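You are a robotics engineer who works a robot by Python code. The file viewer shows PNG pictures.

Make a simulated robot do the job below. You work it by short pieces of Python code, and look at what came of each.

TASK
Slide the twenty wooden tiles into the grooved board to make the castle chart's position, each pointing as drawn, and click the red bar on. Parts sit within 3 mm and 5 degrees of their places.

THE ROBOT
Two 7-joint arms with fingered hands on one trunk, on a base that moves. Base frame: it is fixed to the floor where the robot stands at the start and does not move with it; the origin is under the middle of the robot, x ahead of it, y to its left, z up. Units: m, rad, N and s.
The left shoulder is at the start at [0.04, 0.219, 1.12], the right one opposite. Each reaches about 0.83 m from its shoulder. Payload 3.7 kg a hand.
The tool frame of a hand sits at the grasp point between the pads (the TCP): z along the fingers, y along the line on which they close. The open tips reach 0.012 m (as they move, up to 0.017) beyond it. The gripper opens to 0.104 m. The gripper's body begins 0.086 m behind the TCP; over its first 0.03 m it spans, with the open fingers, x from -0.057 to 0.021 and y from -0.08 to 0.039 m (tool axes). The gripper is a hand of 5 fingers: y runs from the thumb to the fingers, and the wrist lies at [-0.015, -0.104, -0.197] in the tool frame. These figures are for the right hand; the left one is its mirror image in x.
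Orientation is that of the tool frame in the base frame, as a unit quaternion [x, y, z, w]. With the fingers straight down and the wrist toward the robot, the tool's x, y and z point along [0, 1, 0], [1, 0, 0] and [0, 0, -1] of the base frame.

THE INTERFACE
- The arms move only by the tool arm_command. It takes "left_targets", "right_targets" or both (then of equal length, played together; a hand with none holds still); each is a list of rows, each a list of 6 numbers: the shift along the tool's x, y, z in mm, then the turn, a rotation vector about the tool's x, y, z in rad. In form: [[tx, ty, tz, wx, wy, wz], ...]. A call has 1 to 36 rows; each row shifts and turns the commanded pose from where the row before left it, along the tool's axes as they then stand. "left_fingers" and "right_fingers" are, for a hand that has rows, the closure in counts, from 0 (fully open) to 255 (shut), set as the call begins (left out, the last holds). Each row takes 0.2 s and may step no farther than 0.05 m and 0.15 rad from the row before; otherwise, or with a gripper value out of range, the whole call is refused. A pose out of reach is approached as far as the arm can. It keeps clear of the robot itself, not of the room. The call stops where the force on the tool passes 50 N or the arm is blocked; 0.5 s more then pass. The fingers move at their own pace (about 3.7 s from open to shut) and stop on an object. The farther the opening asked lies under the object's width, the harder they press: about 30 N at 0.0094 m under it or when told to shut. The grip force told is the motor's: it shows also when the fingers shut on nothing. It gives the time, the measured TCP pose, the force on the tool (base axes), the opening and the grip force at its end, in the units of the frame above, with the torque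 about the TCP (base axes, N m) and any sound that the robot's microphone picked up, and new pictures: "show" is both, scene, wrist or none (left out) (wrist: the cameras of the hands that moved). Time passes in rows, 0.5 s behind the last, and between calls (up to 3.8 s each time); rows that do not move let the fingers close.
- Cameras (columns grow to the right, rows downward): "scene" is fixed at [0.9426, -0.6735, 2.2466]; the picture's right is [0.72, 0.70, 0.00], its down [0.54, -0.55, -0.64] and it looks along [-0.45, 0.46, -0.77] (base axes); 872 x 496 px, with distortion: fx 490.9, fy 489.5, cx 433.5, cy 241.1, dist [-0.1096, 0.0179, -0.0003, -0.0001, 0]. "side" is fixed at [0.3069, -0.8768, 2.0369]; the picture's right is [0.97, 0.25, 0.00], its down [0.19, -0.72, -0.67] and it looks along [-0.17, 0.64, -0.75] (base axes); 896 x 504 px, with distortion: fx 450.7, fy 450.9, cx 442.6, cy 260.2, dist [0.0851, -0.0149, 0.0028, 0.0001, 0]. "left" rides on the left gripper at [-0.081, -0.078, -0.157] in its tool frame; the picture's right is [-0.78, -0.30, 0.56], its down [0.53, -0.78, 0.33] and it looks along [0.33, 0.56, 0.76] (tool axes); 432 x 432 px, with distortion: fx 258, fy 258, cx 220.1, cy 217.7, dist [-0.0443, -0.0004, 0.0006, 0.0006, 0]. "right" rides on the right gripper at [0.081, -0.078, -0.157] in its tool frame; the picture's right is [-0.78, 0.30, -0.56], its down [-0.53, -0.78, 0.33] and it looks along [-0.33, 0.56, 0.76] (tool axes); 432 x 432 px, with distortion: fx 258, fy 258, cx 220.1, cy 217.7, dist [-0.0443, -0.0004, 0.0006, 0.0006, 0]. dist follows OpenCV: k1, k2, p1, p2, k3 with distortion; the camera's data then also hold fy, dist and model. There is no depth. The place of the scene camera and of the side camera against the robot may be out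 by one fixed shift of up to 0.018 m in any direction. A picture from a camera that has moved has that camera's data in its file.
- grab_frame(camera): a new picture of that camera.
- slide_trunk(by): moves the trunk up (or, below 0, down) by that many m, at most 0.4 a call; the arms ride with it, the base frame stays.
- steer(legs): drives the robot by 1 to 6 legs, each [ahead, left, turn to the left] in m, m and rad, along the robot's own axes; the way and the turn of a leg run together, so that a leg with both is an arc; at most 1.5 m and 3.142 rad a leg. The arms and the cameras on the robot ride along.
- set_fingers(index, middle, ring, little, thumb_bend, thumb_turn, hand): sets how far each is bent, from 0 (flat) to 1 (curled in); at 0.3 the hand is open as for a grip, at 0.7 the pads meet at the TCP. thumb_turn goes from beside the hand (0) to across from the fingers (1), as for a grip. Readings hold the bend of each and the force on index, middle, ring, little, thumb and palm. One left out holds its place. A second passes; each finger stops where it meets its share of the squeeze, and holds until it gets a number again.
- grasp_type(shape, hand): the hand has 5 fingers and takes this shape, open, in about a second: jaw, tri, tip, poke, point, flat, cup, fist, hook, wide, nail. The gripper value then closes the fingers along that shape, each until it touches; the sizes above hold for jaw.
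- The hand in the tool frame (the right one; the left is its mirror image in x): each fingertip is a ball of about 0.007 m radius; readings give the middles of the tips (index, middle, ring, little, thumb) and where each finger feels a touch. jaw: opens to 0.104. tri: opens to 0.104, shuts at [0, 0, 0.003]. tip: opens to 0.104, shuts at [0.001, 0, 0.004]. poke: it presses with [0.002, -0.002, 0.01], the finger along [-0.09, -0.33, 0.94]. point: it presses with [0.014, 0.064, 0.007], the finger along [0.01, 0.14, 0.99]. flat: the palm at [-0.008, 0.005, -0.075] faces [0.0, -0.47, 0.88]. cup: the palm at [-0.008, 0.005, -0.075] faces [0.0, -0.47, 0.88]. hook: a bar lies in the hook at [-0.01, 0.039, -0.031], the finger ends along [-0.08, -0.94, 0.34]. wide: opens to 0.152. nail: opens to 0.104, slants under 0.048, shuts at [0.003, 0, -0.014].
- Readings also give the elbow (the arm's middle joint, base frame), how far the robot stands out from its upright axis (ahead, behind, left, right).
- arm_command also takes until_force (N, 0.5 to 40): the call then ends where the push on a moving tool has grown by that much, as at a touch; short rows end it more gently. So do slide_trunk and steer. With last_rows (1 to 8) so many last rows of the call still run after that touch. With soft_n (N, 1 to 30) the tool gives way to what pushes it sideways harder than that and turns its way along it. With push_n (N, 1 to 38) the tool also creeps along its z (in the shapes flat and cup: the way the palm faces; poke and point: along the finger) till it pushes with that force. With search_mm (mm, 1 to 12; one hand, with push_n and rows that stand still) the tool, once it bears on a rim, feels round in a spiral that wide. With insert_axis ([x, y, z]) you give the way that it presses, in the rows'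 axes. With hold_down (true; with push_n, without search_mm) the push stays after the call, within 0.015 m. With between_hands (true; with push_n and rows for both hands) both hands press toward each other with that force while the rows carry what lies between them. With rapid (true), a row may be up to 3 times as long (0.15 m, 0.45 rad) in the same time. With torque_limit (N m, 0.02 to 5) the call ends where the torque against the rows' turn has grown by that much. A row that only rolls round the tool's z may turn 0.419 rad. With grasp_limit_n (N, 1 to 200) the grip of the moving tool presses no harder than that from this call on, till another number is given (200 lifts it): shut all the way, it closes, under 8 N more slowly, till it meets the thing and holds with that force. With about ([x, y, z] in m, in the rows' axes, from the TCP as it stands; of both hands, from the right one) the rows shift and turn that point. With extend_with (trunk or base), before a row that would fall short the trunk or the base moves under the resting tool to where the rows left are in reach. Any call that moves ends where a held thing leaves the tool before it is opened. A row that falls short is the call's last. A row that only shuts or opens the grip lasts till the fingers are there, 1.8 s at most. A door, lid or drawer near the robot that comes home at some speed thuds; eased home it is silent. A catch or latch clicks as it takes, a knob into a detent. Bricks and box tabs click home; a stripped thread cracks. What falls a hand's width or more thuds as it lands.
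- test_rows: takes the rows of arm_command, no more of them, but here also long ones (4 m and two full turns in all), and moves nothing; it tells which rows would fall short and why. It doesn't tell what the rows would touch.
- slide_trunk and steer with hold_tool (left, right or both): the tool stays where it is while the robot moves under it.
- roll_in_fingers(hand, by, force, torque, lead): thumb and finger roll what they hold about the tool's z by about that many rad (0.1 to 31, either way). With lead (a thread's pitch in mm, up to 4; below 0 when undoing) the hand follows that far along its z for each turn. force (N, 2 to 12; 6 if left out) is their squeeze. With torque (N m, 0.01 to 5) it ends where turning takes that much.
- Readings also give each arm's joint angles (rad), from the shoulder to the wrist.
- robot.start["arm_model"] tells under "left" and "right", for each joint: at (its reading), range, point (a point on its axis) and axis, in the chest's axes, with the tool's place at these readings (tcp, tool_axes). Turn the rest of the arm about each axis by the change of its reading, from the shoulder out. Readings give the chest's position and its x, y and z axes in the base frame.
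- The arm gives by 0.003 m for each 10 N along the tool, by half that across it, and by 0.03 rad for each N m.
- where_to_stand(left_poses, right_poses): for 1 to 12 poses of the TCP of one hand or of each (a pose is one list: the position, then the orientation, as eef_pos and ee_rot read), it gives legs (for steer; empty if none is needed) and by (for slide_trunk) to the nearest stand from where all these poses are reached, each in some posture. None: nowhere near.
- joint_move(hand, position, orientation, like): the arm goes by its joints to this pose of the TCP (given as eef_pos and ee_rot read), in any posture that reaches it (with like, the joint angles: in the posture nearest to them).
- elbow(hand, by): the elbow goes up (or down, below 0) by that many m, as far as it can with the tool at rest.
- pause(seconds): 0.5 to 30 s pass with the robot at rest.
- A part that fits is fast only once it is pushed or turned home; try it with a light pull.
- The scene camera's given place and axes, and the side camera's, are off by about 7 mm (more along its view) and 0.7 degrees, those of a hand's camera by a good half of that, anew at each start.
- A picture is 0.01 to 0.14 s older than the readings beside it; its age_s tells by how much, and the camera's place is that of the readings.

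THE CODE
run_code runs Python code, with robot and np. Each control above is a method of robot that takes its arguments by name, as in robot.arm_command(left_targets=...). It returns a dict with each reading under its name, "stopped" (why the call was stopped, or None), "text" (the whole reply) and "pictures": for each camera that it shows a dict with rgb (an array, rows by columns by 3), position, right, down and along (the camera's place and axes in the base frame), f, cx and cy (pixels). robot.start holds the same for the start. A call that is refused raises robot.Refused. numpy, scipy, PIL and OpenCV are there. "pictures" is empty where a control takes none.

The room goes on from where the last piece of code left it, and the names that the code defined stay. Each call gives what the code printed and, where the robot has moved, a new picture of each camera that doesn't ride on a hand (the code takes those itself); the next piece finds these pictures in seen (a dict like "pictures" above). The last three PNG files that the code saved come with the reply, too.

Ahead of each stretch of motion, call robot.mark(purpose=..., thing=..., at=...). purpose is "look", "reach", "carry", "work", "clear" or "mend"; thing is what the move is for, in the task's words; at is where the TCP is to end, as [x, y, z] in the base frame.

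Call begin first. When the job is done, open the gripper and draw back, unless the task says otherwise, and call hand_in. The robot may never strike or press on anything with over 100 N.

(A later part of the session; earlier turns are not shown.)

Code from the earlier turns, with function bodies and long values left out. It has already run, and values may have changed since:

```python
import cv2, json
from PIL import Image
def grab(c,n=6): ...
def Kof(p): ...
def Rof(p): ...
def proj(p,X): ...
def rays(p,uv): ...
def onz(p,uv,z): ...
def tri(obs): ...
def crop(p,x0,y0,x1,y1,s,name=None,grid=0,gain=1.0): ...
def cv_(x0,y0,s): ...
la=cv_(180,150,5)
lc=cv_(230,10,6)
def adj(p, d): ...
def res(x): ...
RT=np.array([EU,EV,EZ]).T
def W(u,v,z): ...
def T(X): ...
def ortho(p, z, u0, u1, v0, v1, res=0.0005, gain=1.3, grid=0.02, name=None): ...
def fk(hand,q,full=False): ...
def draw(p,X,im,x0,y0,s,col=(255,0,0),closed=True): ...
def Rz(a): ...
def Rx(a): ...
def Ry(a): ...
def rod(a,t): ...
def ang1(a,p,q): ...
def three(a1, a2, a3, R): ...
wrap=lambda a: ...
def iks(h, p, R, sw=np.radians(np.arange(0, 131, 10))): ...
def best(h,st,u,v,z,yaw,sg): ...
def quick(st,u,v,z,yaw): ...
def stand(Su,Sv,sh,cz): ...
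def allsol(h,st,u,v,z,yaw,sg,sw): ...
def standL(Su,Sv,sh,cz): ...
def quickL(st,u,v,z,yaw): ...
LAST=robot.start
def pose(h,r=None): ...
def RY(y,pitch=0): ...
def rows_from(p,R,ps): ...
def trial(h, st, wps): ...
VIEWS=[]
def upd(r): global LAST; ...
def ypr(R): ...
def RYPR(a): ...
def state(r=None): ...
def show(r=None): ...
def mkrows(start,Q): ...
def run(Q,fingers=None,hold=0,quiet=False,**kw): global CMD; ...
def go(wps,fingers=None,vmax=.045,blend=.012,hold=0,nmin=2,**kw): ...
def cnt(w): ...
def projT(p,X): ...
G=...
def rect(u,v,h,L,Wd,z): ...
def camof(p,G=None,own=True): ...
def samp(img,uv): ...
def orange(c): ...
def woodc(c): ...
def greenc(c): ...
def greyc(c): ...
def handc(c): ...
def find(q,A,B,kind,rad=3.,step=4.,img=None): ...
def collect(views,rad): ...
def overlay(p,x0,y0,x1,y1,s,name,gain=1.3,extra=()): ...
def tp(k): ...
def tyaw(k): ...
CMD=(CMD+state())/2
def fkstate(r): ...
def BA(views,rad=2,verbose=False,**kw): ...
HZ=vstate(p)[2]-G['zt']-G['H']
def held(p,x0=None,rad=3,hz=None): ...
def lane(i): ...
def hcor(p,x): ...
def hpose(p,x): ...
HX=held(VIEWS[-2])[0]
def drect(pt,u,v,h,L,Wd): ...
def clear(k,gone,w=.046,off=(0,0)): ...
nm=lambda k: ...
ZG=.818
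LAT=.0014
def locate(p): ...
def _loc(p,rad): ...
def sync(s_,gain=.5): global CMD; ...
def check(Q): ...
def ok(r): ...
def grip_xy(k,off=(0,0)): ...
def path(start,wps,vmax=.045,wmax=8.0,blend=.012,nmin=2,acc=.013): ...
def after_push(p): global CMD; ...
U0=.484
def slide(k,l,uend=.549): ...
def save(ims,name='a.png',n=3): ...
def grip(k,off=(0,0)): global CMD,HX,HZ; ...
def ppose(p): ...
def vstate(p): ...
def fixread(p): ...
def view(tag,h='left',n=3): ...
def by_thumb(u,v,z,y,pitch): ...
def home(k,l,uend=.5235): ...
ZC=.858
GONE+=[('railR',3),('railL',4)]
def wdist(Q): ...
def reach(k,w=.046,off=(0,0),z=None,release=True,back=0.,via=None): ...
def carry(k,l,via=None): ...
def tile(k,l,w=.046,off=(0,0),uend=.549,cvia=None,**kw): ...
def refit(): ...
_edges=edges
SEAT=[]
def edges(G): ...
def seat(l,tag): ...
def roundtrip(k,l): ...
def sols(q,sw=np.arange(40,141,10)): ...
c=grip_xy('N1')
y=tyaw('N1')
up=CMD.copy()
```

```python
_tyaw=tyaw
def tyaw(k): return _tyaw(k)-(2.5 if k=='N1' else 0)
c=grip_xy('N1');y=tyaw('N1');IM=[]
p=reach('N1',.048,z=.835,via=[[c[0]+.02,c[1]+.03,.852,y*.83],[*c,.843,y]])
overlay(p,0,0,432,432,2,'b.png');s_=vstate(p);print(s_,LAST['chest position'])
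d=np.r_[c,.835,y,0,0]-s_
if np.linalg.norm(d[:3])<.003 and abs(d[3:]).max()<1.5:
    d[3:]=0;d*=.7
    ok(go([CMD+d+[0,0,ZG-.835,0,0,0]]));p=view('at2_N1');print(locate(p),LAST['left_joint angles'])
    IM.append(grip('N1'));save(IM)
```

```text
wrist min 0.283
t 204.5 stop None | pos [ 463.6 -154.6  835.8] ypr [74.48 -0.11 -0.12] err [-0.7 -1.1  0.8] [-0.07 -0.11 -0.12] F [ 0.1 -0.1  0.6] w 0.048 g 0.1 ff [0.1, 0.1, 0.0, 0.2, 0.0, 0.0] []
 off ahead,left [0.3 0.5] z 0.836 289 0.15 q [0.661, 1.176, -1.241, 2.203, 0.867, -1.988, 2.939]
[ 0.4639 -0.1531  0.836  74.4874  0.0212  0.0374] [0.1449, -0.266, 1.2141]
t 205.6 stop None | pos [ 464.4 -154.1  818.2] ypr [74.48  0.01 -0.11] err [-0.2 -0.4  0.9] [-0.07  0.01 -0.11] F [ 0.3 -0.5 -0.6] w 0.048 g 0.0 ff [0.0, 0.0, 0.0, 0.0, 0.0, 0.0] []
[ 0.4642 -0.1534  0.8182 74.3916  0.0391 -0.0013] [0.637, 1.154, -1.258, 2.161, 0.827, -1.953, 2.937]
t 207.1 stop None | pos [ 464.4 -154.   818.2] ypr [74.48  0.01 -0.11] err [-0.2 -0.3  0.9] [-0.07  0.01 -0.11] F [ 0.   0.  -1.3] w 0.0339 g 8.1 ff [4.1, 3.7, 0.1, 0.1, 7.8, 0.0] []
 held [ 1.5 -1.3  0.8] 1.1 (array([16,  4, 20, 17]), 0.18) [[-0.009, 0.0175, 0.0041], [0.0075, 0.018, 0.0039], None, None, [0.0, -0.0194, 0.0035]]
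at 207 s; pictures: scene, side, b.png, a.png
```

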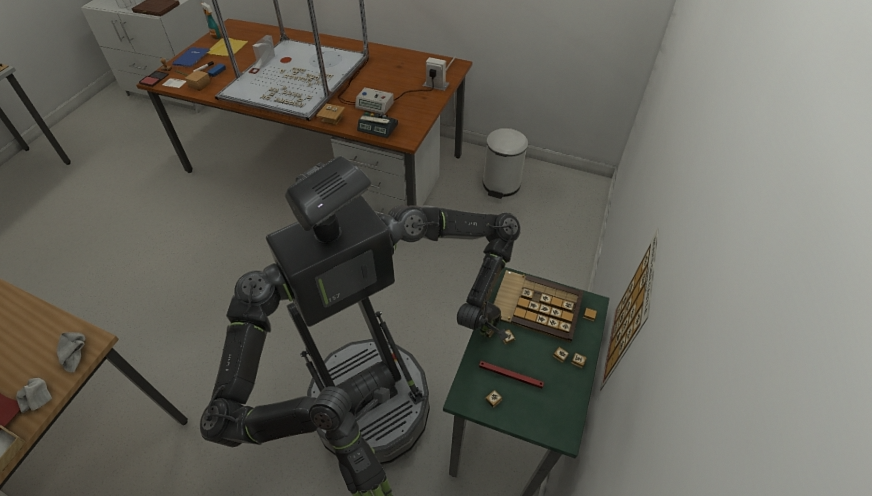

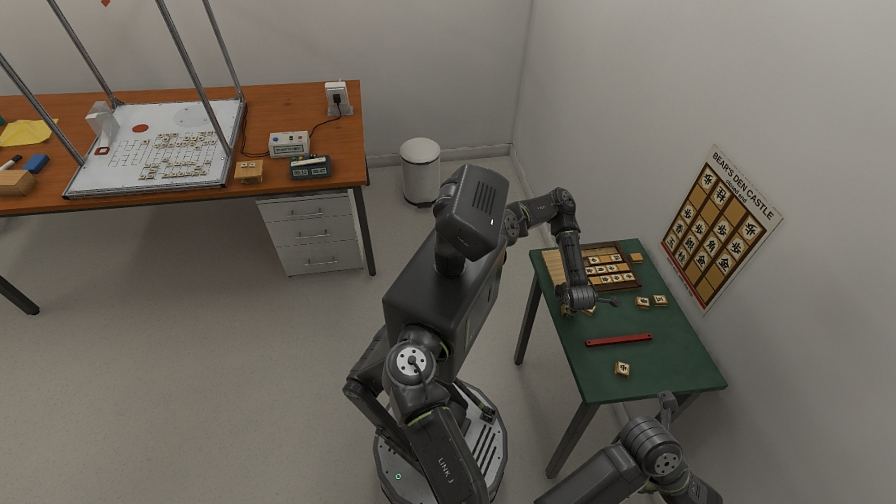

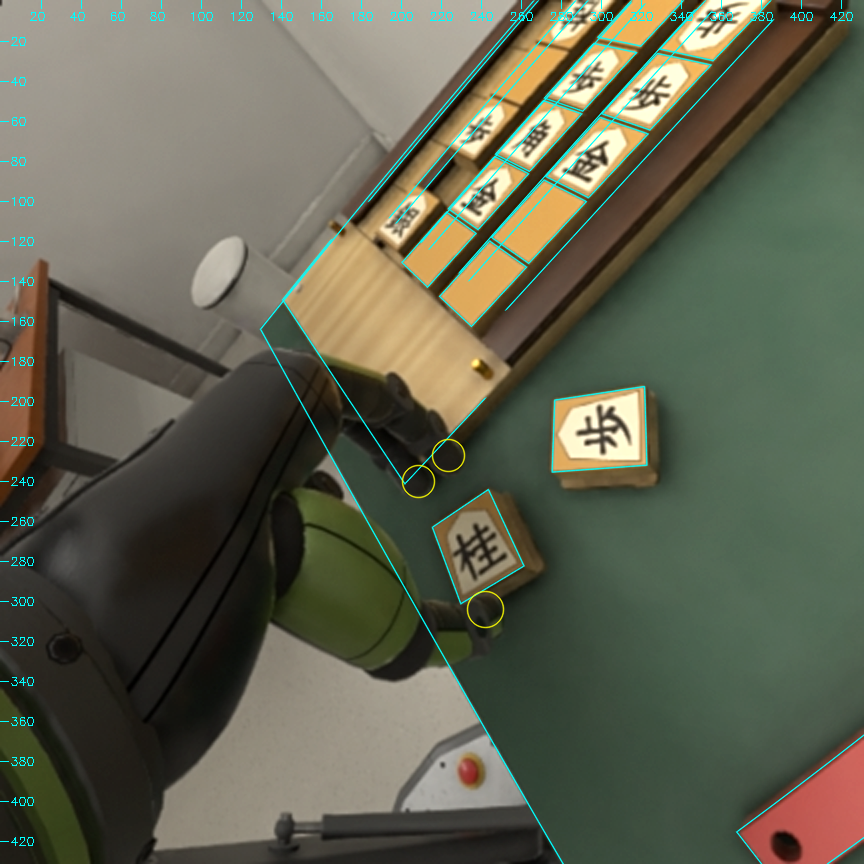

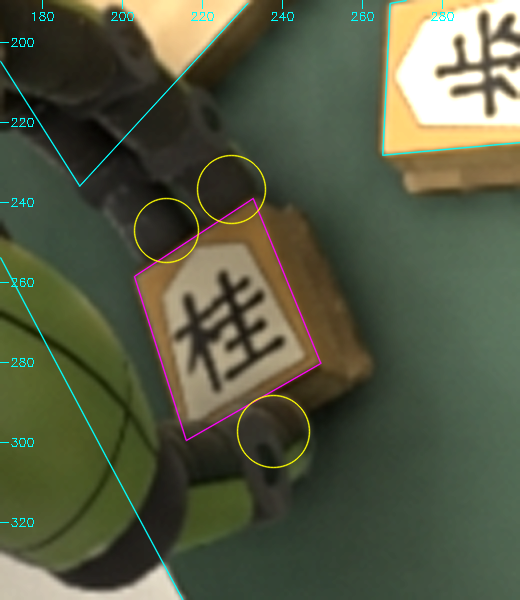

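```python
IM.append(carry('N1',1,[[*c,.841,y],[c[0]+.014,c[1]+.02,.854,y*.85],[.488,-.06,.856,y*.4]]));IM.append(slide('N1',1,.521));save(IM)
p=home('N1',1,.5245);seat(1,'home_N1');refit();refit()
print([(k,round(G[k+'u']*1000,1),round(G[k+'v']*1000,1)) for k in SEAT])
ortho(camof(p),G['zs'],.47,.75,-.12,.10,res=.0003,grid=.01,name='b.png');
print(clear('B6',GONE,.044),clear('L',GONE,.043,(-.001,0)))
```

```text
wrist min 0.263
t 211.0 stop None | pos [484.1  21.1 835.7] ypr [-0.8   0.13 -0.22] err [0.1 0.5 1.8] [ 0.4   0.13 -0.22] F [ 0.2 -0.5 -0.2] w 0.0335 g 8.7 ff [4.1, 3.7, 0.0, 0.0, 7.9, 0.1] []
 tile off lane -0.7 mm, over floor 3.7 mm, yaw 0.19 336 0.12 q [0.59, 1.981, -1.785, 2.168, -0.347, -0.559, 2.347]
t 213.1 stop None | pos [522.3  21.5 829.5] ypr [-1.46 -0.22 -0.12] err [ 0.2  0.2 -1.3] [ 0.01 -0.22 -0.12] F [-1.3 -0.5  0.9] w 0.0334 g 8.5 ff [4.0, 4.7, 0.1, 0.1, 8.2, 0.1] []
 tile [ 0.5213  0.0223  0.8279 -0.3033] 0.02210430746378722
t 216.6 stop None | pos [548.4  20.4 838.9] ypr [ -0.16 -19.64   0.19] err [-1.7 -0.3  0.4] [-0.16  0.36  0.19] F [-2.8  1.1  0.2] w 0.0426 g 0.1 ff [0.0, 0.1, 0.1, 0.1, 1.9, 0.0] []
[  0.5491   0.0195   0.8392  -0.0724 -19.5561   0.1089] thumb [0.5208 0.02   0.8264] [[-0.0089, 0.0278, 0.003], [0.0086, 0.0274, 0.0031], [0.0249, -0.0074, -0.0564], [0.0368, -0.0084, -0.0621], [0.0004, -0.0309, 0.0026]] [None, None, None, None, [0.0001, -0.0236, 0.0049]]
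{'left3': -1.5, 'left4': -2.3, 'left5': -6.9, 'bv': 0.6, 'zb': 812.8} apron edge 0.4511
{'left3': -1.5, 'left4': -2.3, 'left5': -6.9, 'bv': 0.6, 'zb': 812.8} apron edge 0.4511
[('Z30', 698.0, -64.0), ('Z31', 659.7, -64.1), ('Z32', 621.6, -64.2), ('Z33', 583.7, -64.1), ('Z34', 545.7, -64.0), ('Z20', 698.4, -21.2), ('Z21', 659.6, -21.2), ('Z22', 621.5, -21.2), ('Z23', 583.7, -21.1), ('Z24', 545.7, -21.0), ('Z10', 701.4, 21.8), ('Z11', 659.6, 21.8), ('Z12', 621.0, 21.8), ('Z13', 584.2, 21.9), ('Z14', 545.7, 22.1)]
[(62.5, 'board'), (61.8, 'board'), (3.2, 'board')] [(2.4, 'K'), (7.2, 'K'), (39.7, 'board')]
at 217 s; pictures: scene, side, a.png, b.png
```

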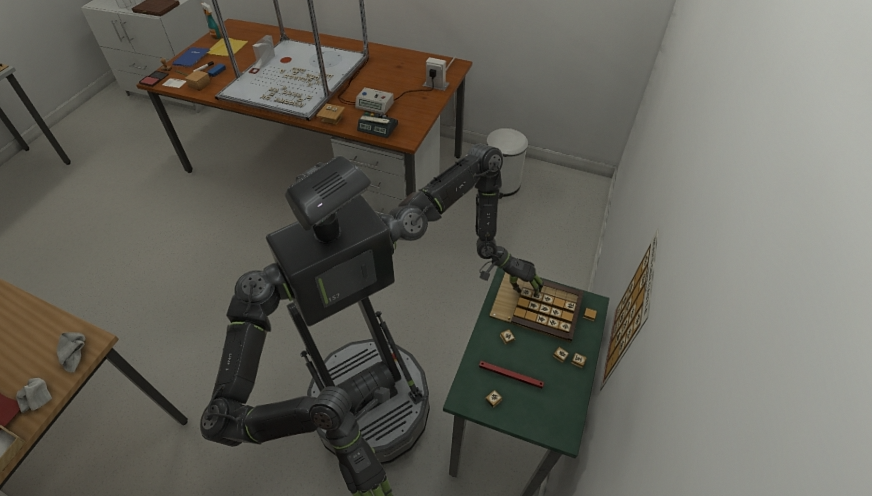

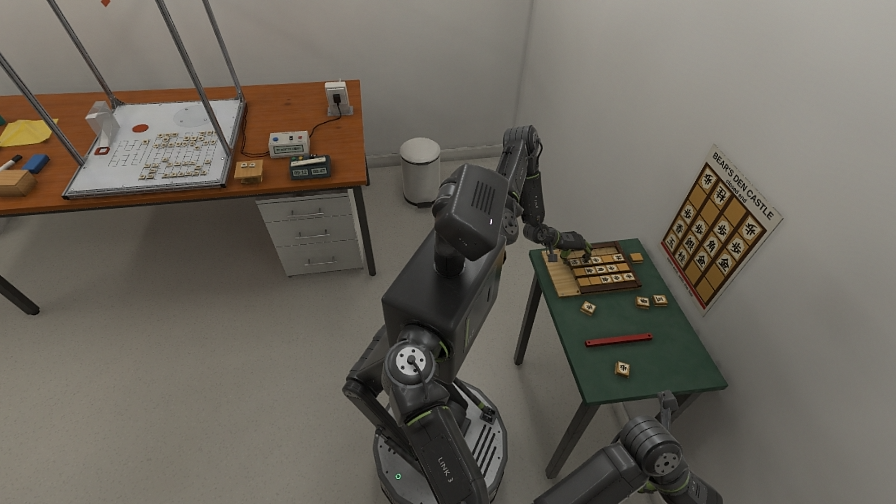

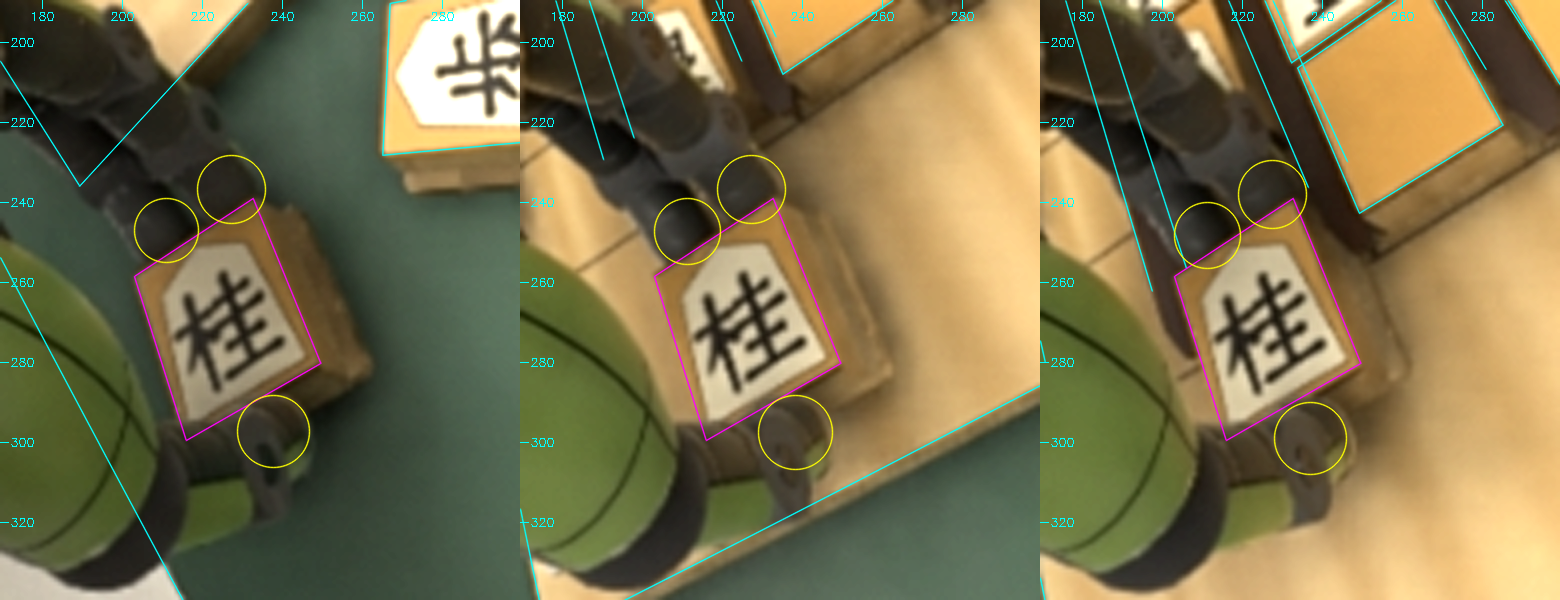

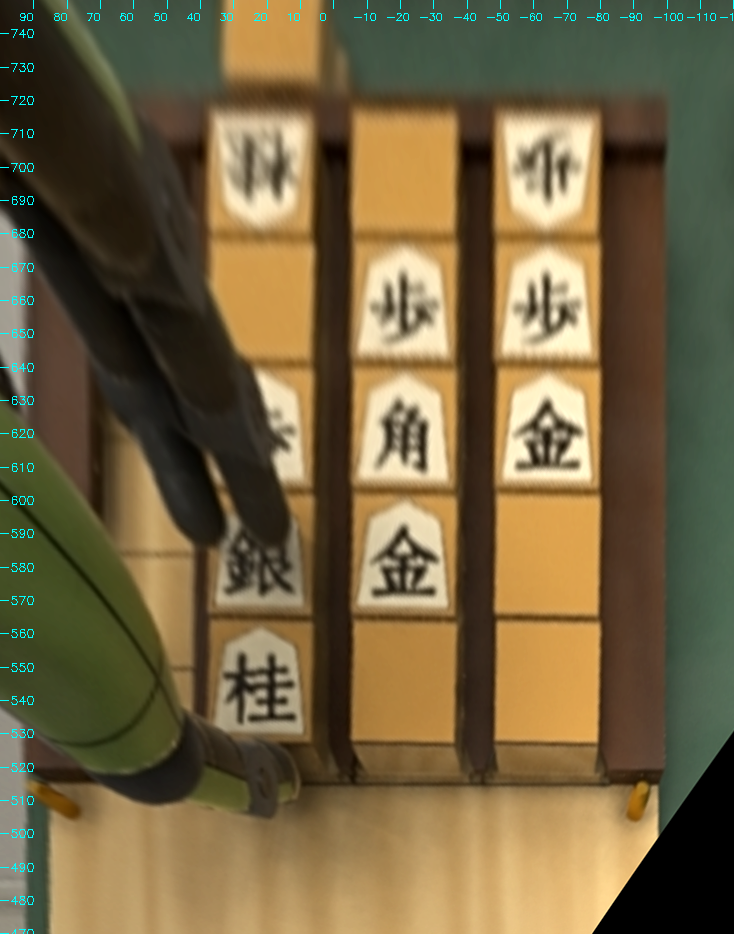

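```python
tags=[v['tag'] for v in VIEWS];V=lambda t:VIEWS[[v['tag'] for v in VIEWS].index(t)]
def toolplane(p,x,y0=-.09,y1=.09,z0=-.09,z1=.025,res=.0002):
    q=camof(p,own=False);pp,R=pose('left',p['read'])
    Y,Z=np.meshgrid(np.arange(y0,y1,res),np.arange(z0,z1,res))
    uv=projT(q,np.stack([np.full(Y.size,x),Y.ravel(),Z.ravel()],1)@R.T+pp).astype(np.float32).reshape(*Y.shape,2)
    im=np.clip(cv2.remap(p['rgb'],uv[...,0],uv[...,1],cv2.INTER_CUBIC)*1.9,0,255).astype(np.uint8)
    for yy in np.arange(-90,90,10):
        u=int((yy/1000-y0)/res);cv2.line(im,(u,0),(u,im.shape[0]),(0,160,160),1);cv2.putText(im,str(yy),(u+2,12),0,.4,(0,255,255),1)
    for zz in np.arange(-90,25,10):
        v=int((zz/1000-z0)/res);cv2.line(im,(0,v),(im.shape[1],v),(0,160,160),1);cv2.putText(im,str(zz),(2,v-2),0,.4,(0,255,255),1)
    return im
Image.fromarray(np.vstack([toolplane(V('at_S'),.0),toolplane(V('pre_S'),.0)])).save('a.png')
print('chart corner',T(tri([(camof(V('in_P4')),[215/2,255/2]),(camof(V('home_B5')),[328/2,335/2]),(camof(V('at_P3')),[146/2,250/2]),(camof(V('in_B5')),[224/2,219/2])])[0]))
print('chart corner R',T(tri([(camof(V('hover_P5')),[517/3-.33,367/3-.33]),(camof(V('home_B5')),[617/2,94/2]),(camof(VIEWS[0]),lc(222,447))])[0]))
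X,e=tri([(camof(V('in_P4')),[412/2,220/2]),(camof(V('at_B1')),[294/2,716/2]),(camof(V('at_P3')),[259/2,274/2]),(camof(VIEWS[0]),la(416,76))]);print('board far corner',T(X),e,tp('B6'),tyaw('B6'))
```

```text
chart corner [0.8315 0.0361 0.8449]
chart corner R [ 0.845  -0.2543  0.8395]
board far corner [ 0.7306 -0.1017  0.8232] [array([-0.2,  0. ]), array([ 0.8, -0.1]), array([-0.1, -0.4]), array([-0., -0.])] [0.7706 0.0257] -2.2598270956955275
at 217 s; pictures: a.png
```

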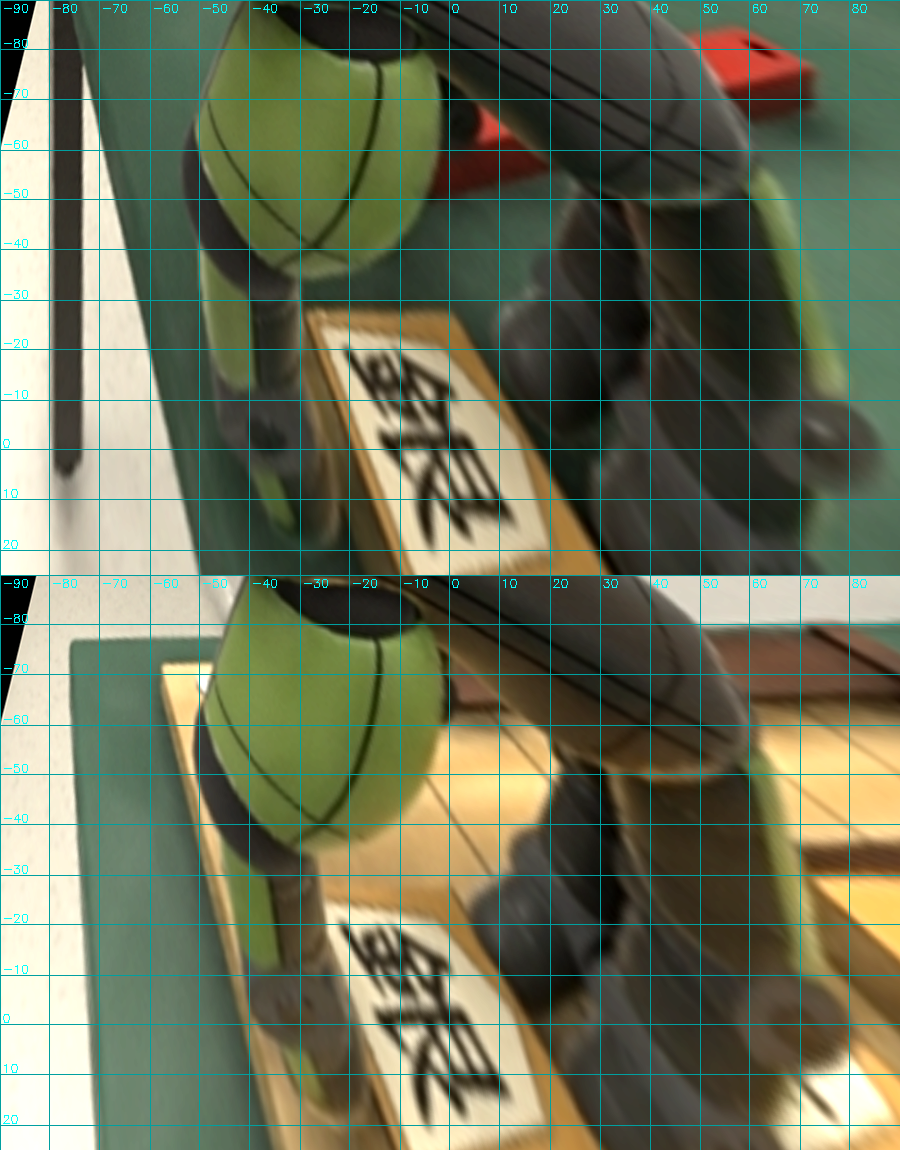

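```python
IM=[]
roundtrip('P1',0);tile('P1',0,release=False,back=.003)
roundtrip('B6',0)
c=grip_xy('B6',(.001,0))
p=reach('B6',.044,off=(.001,0),z=.835,via=[[*c,ZC-.002,tyaw('B6')]]);refit();print(tp('B6'),tyaw('B6'),vstate(p),LAST['left_fingertips'])
overlay(p,120,130,340,380,4,'b.png',gain=1.5);
```

```text
== P1 0
 wrist min 0.331
t 220.4 stop None | pos [ 532.  -157.9  819.5] ypr [-43.33   0.13  -0.19] err [ 1.9 -0.1  1.5] [ 0.17  0.13 -0.19] F [ 0.5 -0.4  0.3] w 0.0454 g 0.0 ff [0.0, 0.0, 0.0, 0.0, 0.0, 0.0] []
 off ahead,left [ 1.6 -0.6] z 0.8182 232 0.14 q [0.077, 1.674, -0.939, 2.063, 0.188, -0.326, 1.347]
t 221.5 stop None | pos [ 530.6 -157.   818.2] ypr [-43.33   0.13  -0.19] err [ 1.2 -0.5  0.3] [ 0.29  0.13 -0.19] F [0.7 0.1 0.5] w 0.033 g 8.2 ff [3.7, 2.2, 0.1, 0.0, 6.0, 0.1] []
 held [ 1.5 -2.1  0.3] -0.56 (array([16,  4, 20, 17]), 0.18) [[-0.0087, 0.0182, 0.0044], [0.0096, 0.018, 0.0037], None, None, [0.0004, -0.0194, 0.0023]]
 wrist min 0.315
t 224.6 stop None | pos [485.   65.  833.5] ypr [0.19 0.16 0.03] err [1.  1.4 0.3] [-0.25  0.16  0.03] F [ 0.8  0.9 -0.7] w 0.0325 g 8.4 ff [4.6, 3.3, 0.0, 0.0, 7.9, 0.1] []
 tile off lane 1.1 mm, over floor 3.4 mm, yaw -0.33 414 0.14 q [0.857, 2.059, -2.002, 2.065, -0.36, -0.408, 2.265]
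t 227.7 stop None | pos [550.7  63.5 829.3] ypr [ 0.7   0.03 -0.16] err [ 0.2  1.1 -1. ] [ 0.06  0.03 -0.16] F [-0.   0.2  0.6] w 0.0324 g 8.2 ff [5.2, 2.9, 0.0, 0.1, 8.6, 0.0] []
 tile [0.5492 0.0652 0.8284 0.1189] 0.06508530122547472
 wrist min 0.382
t 232.3 stop None | pos [772.4  26.1 836.2] ypr [-2.19  0.07  0.09] err [0.1 1.9 1.2] [0.07 0.07 0.09] F [-0.3 -0.1 -0.4] w 0.0436 g 0.1 ff [0.0, 0.1, 0.1, 0.0, 0.0, 0.1] []
 off ahead,left [0.8 0.6] z 0.835 229 0.22 q [0.113, 1.248, -0.23, 1.061, 1.185, -0.686, 0.244]
{'left3': -1.5, 'left4': -2.3, 'left5': -6.9, 'bv': 0.6, 'zb': 812.9} apron edge 0.4511
[0.7708 0.0258] -2.0976170951233826 [ 0.7735  0.0248  0.835  -2.1139  0.0257  0.0195] [[-0.0083, 0.0302, 0.0048], [0.0089, 0.0292, 0.0041], [0.0249, -0.0068, -0.0562], [0.0357, -0.0103, -0.062], [0.0007, -0.03, 0.0032]]
at 232 s; pictures: scene, side, a.png, b.png
```

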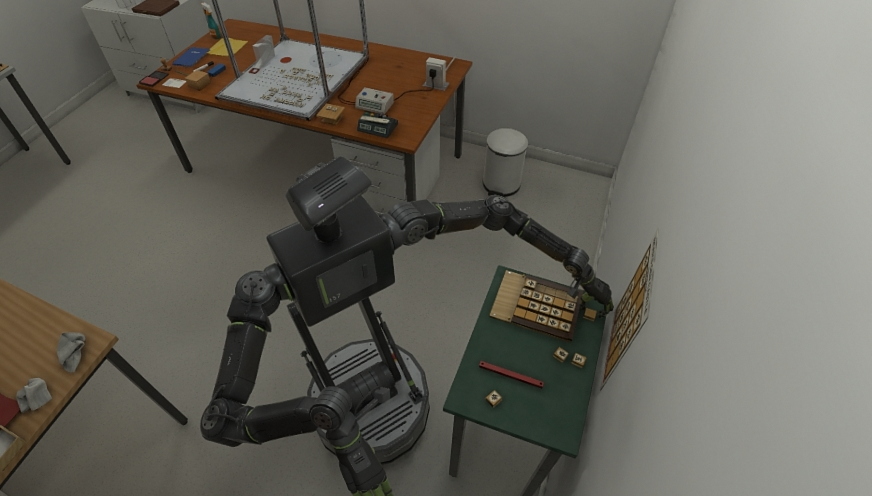

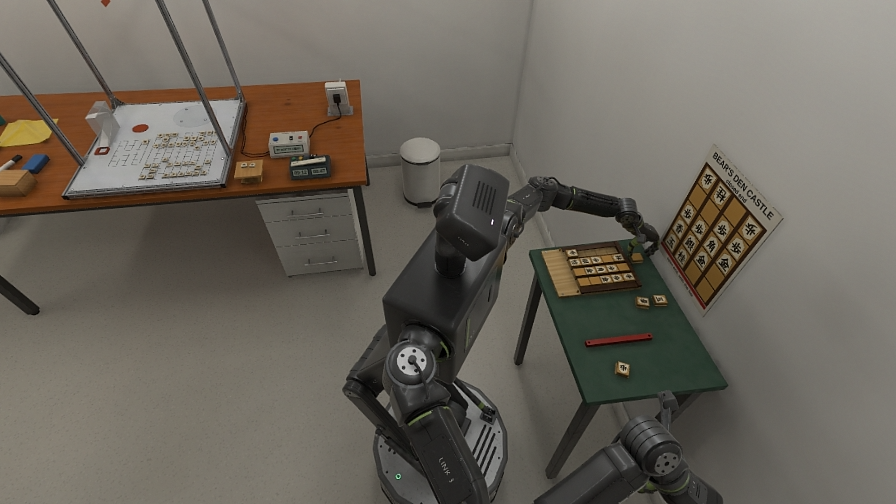

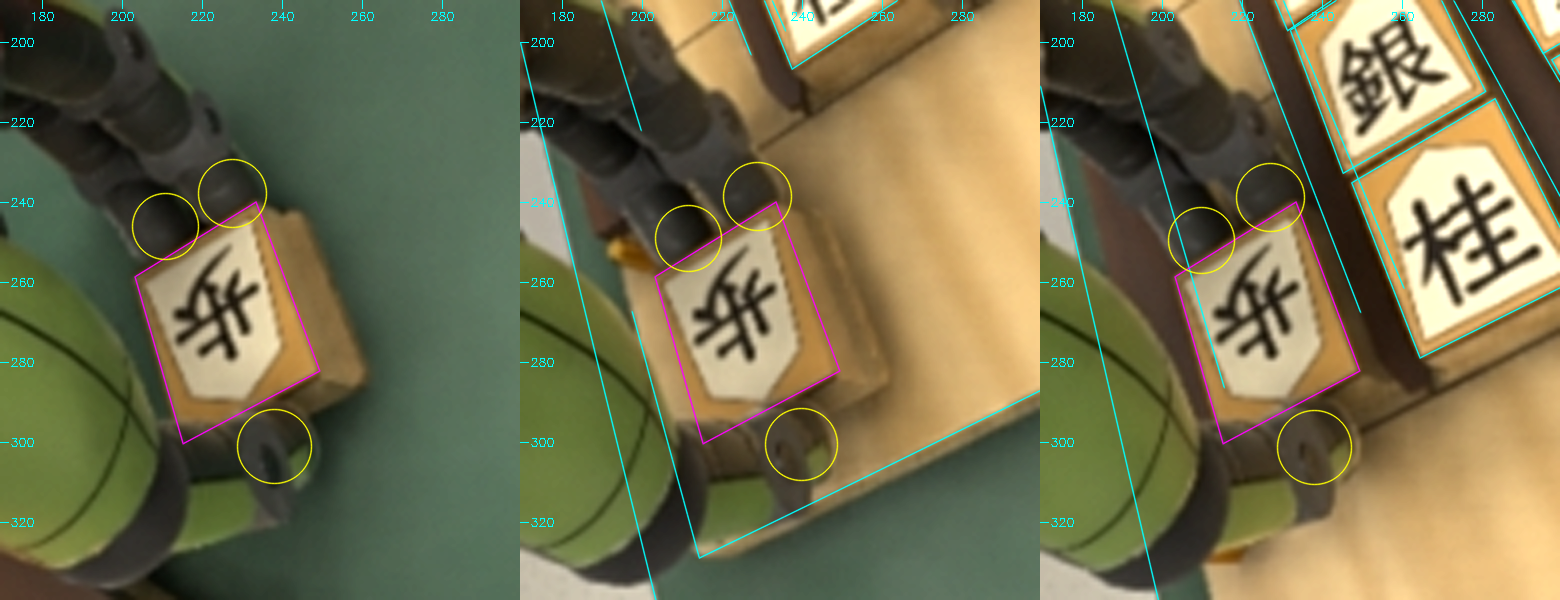

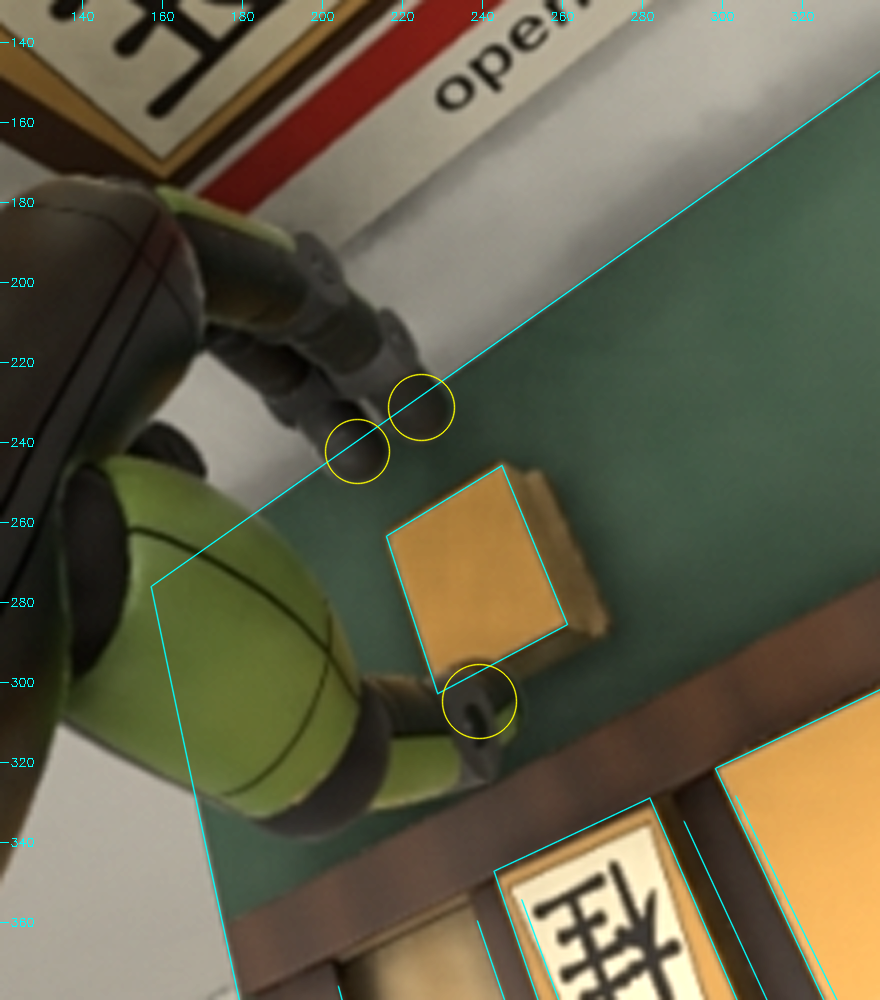

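```python
Q=[CMD+[du,-.0004*f,dz,0,0,0] for du,dz,f in [(0,-.003,.3),(0,-.008,.6),(.0005,-.012,1),(.002,-.015,1),(.0037,-.0168,1)]]
r=run(Q,until_force=6);ok(r)
GONE.append('B6');p=view('at2_B6');s_=locate(p);GONE.remove('B6')
o=held(p,hz=s_[2]-G['zt']-G['H'],rad=5);t=hpose(p,o[0]);print(s_,t,o[2:])
IM=[overlay(p,170,190,300,340,4,None,gain=1.6,extra=[hcor(p,o[0])])];save(IM)
def close(k):
    global HX,HZ
    ok(run([],fingers=255,hold=1,grasp_limit_n=8))
    GONE.append(k);p=view('grip_'+k,n=3);s_=locate(p);sync(s_);HZ=s_[2]-G['zt']-G['H'];o=held(p);HX=o[0]
    print(' held',np.round(HX[:3]*1000,1),np.round(np.degrees(HX[3]),2),o[2:],LAST.get('left_touch'))
    if not(.028<LAST['left_width']<.039) or abs(HX[0]-LAT)>.002 or abs(HX[3])>.07 or HZ>.0025: raise RuntimeError('grip')
    return overlay(p,170,190,300,340,4,None,gain=1.6,extra=[hcor(p,HX)])
if max(r['left_finger forces'])<2:
    IM.append(close('B6'));save(IM);IM.append(carry('B6',0));IM.append(slide('B6',0));save(IM,n=2)
```

```text
t 233.7 stop None | pos [776.8  24.6 820.3] ypr [-2.19  0.07  0.09] err [0.7 0.8 2.1] [0.07 0.07 0.09] F [-1.   0.7 -0.2] w 0.0436 g 0.0 ff [0.0, 0.1, 0.1, 0.1, 0.1, 0.1] []
[ 0.7771  0.0239  0.8201 -2.0694 -0.0185  0.0439] [ 0.7736  0.0256  0.8171 -2.0366] (array([16,  4, 21, 17]), 0.12)
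t 235.0 stop None | pos [776.7  24.6 820.4] ypr [-2.19  0.07  0.09] err [0.6 0.8 2.2] [0.07 0.07 0.09] F [ 0.2 -0.2  0.6] w 0.0318 g 7.9 ff [4.3, 3.5, 0.1, 0.1, 7.6, 0.1] []
 held [ 1.5 -1.3  3. ] -0.34 (array([16,  4, 20, 17]), 0.11) [[-0.009, 0.0179, 0.0046], [0.0094, 0.0177, 0.0041], None, None, [0.0, -0.0201, 0.0038]]
Traceback (most recent call last):
  File "code42", line 14, in <module>
    IM.append(close('B6'));save(IM);IM.append(carry('B6',0));IM.append(slide('B6',0));save(IM,n=2)
              ~~~~~^^^^^^
  File "code42", line 11, in close
    if not(.028<LAST['left_width']<.039) or abs(HX[0]-LAT)>.002 or abs(HX[3])>.07 or HZ>.0025: raise RuntimeError('grip')
                                                                                               ^^^^^^^^^^^^^^^^^^^^^^^^^^
RuntimeError: grip
at 235 s; pictures: scene, side, a.png
```

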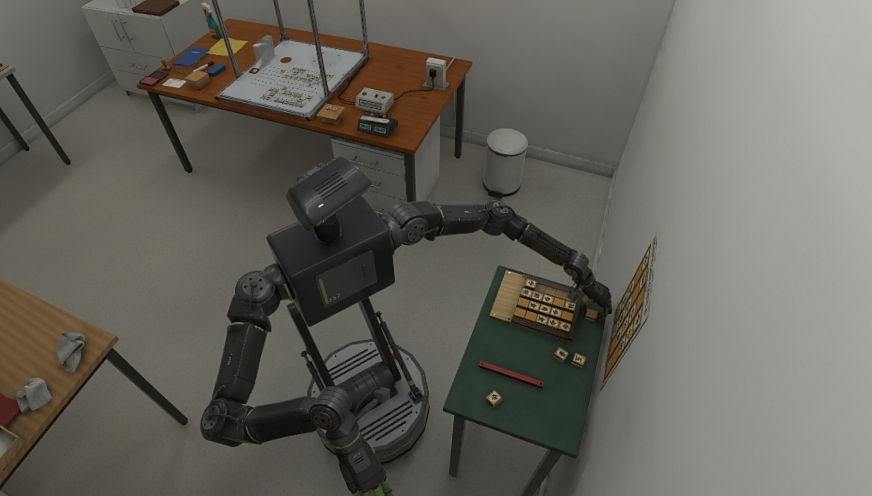

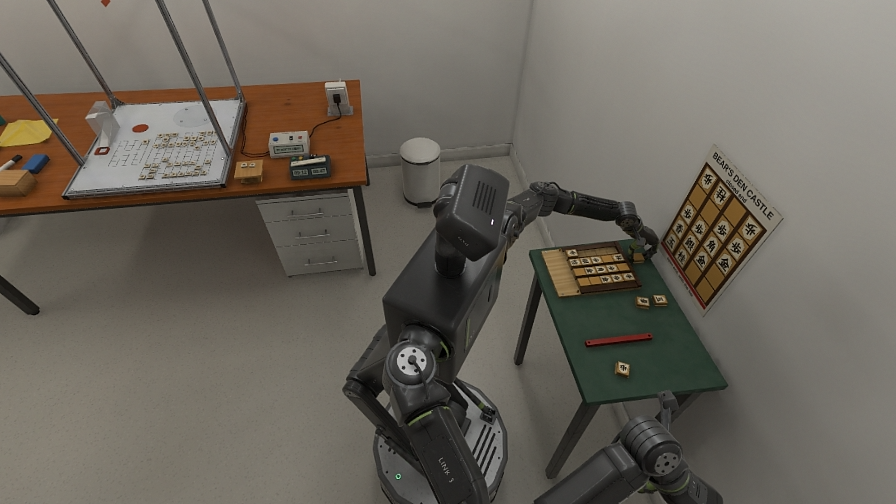

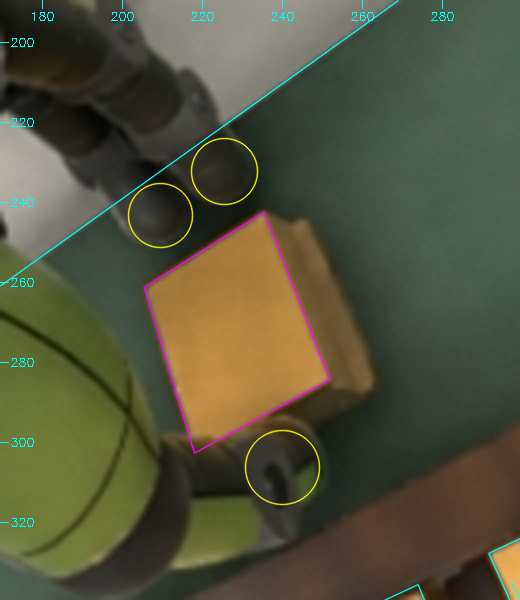

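```python
IM=[carry('B6',0)];save(IM);IM.append(slide('B6',0));save(IM)
roundtrip('P6',0);tile('P6',0,w=.048)
```

```text
wrist min 0.337
t 238.6 stop None | pos [482.9  64.8 837.7] ypr [-0.13 -0.03 -0.25] err [-1.1  1.2  1.8] [-0.35 -0.03 -0.25] F [0.2 0.3 3.3] w 0.025 g 8.0 ff [4.4, 3.1, 0.0, 0.1, 8.7, 0.0] []
 tile off lane 1.4 mm, over floor 4.7 mm, yaw -0.58 396 0.14 q [0.972, 2.105, -2.053, 2.072, -0.241, -0.372, 2.089]
Traceback (most recent call last):
  File "code43", line 1, in <module>
    IM=[carry('B6',0)];save(IM);IM.append(slide('B6',0));save(IM)
        ~~~~~^^^^^^^^
  File "code33", line 29, in carry
    if not(.028<LAST['left_width']<.039): raise RuntimeError('grip')
                                          ^^^^^^^^^^^^^^^^^^^^^^^^^^
RuntimeError: grip
at 239 s; pictures: scene, side
```

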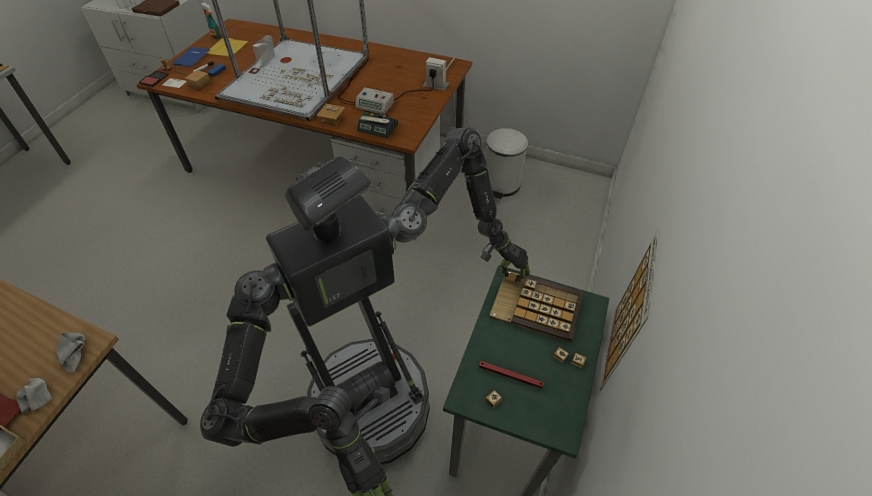

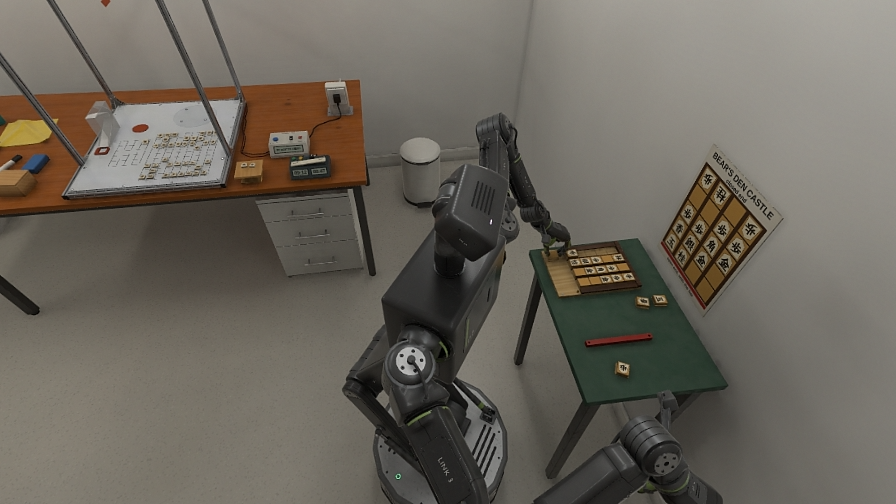

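```python
p=view('pre2_B6');s_=locate(p);print(s_,LAST['left_fingertips'],LAST.get('left_touch'))
x=HX.copy();x[2]=s_[2]-G['zs']
a=overlay(V('grip_B6'),170,190,300,340,5,None,gain=1.6,extra=[hcor(V('grip_B6'),HX)])
b=overlay(p,170,190,300,340,5,None,gain=1.6,extra=[hcor(p,x)]);save([a,b])
ortho(camof(p),G['zs'],.44,.58,.0,.12,res=.00015,grid=.01,name='b.png',gain=1.5);
```

```text
[ 0.4833  0.065   0.8376 -0.2497 -0.0367 -0.1479] [[-0.0082, 0.0192, 0.0039], [0.0097, 0.0191, 0.0044], [0.0251, -0.0041, -0.0647], [0.037, -0.0064, -0.0698], [-0.0017, -0.0208, 0.0026]] [[-0.0083, 0.0134, 0.0049], [0.0089, 0.0146, 0.0043], None, None, [0.0035, -0.0217, 0.0113]]
at 239 s; pictures: a.png, b.png
```

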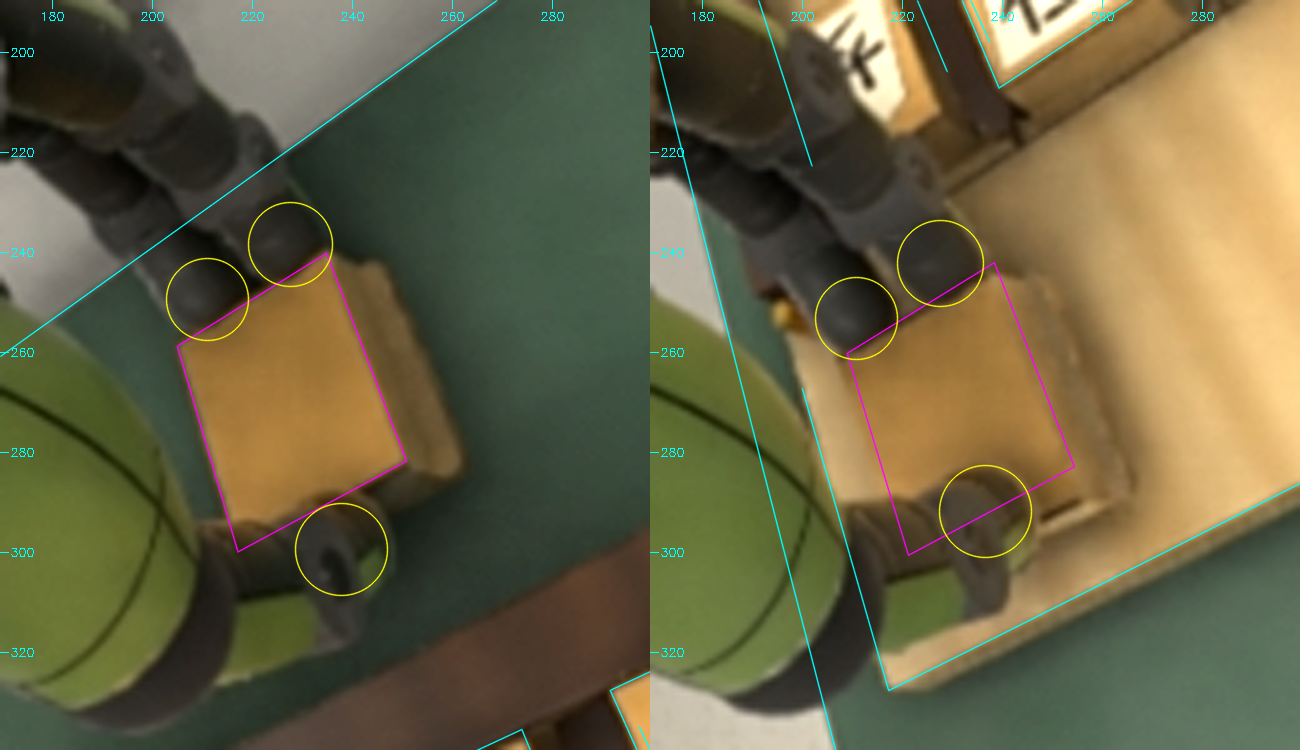

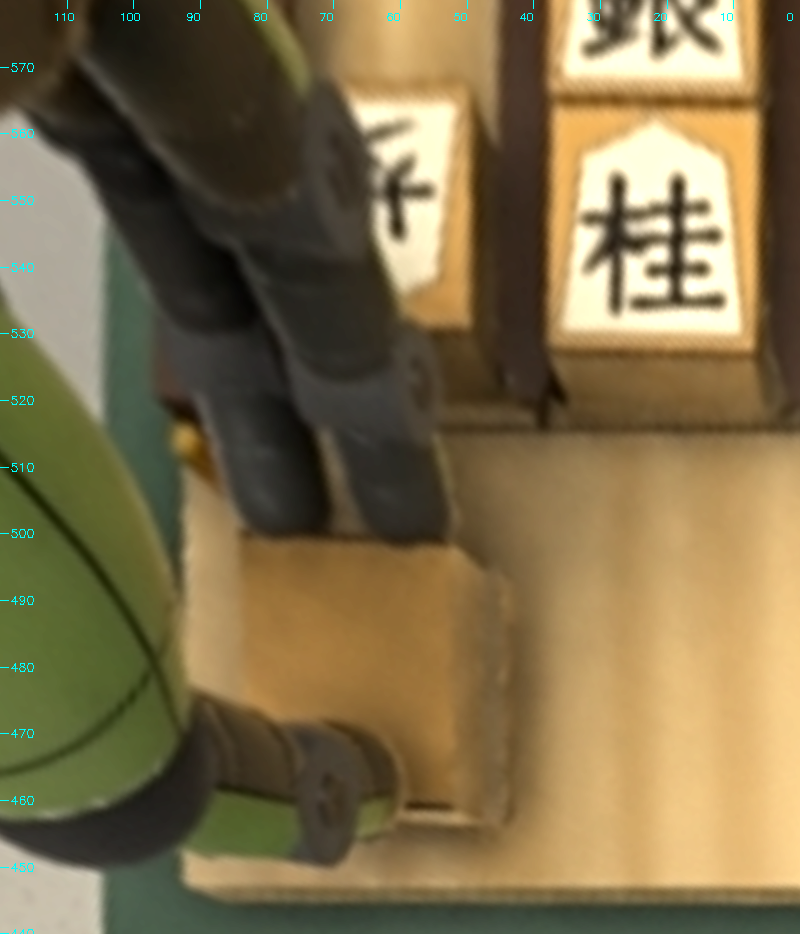

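```python
robot.mark(purpose='mend',thing=nm('B6'),at=W(.48,lane(0),.830).tolist())
r=run([CMD+[.001,0,.005,0,0,0],CMD+[0,0,.0055,0,0,0]],fingers=cnt(.048),hold=2)
p=view('loose_B6');s_=locate(p);print(s_,LAST['left_fingertips'],LAST.get('left_touch'))
ortho(camof(p),G['zs'],.44,.58,.0,.12,res=.00015,grid=.01,name='b.png',gain=1.5);
```

```text
t 240.4 stop None | pos [483.3  65.  843.1] ypr [ 0.03 -0.22 -0.13] err [-0.7  1.5  1.7] [-0.19 -0.22 -0.13] F [-0.2  0.3 -0.8] w 0.0479 g 0.1 ff [0.0, 0.1, 0.0, 0.1, 0.1, 0.0] []
[ 0.484   0.0644  0.842   0.0439 -0.0621 -0.1032] [[-0.0093, 0.0309, 0.004], [0.0092, 0.0307, 0.004], [0.0237, -0.0066, -0.0555], [0.0376, -0.0085, -0.0621], [0.0, -0.0318, 0.003]] None
at 240 s; pictures: scene, side, b.png
```

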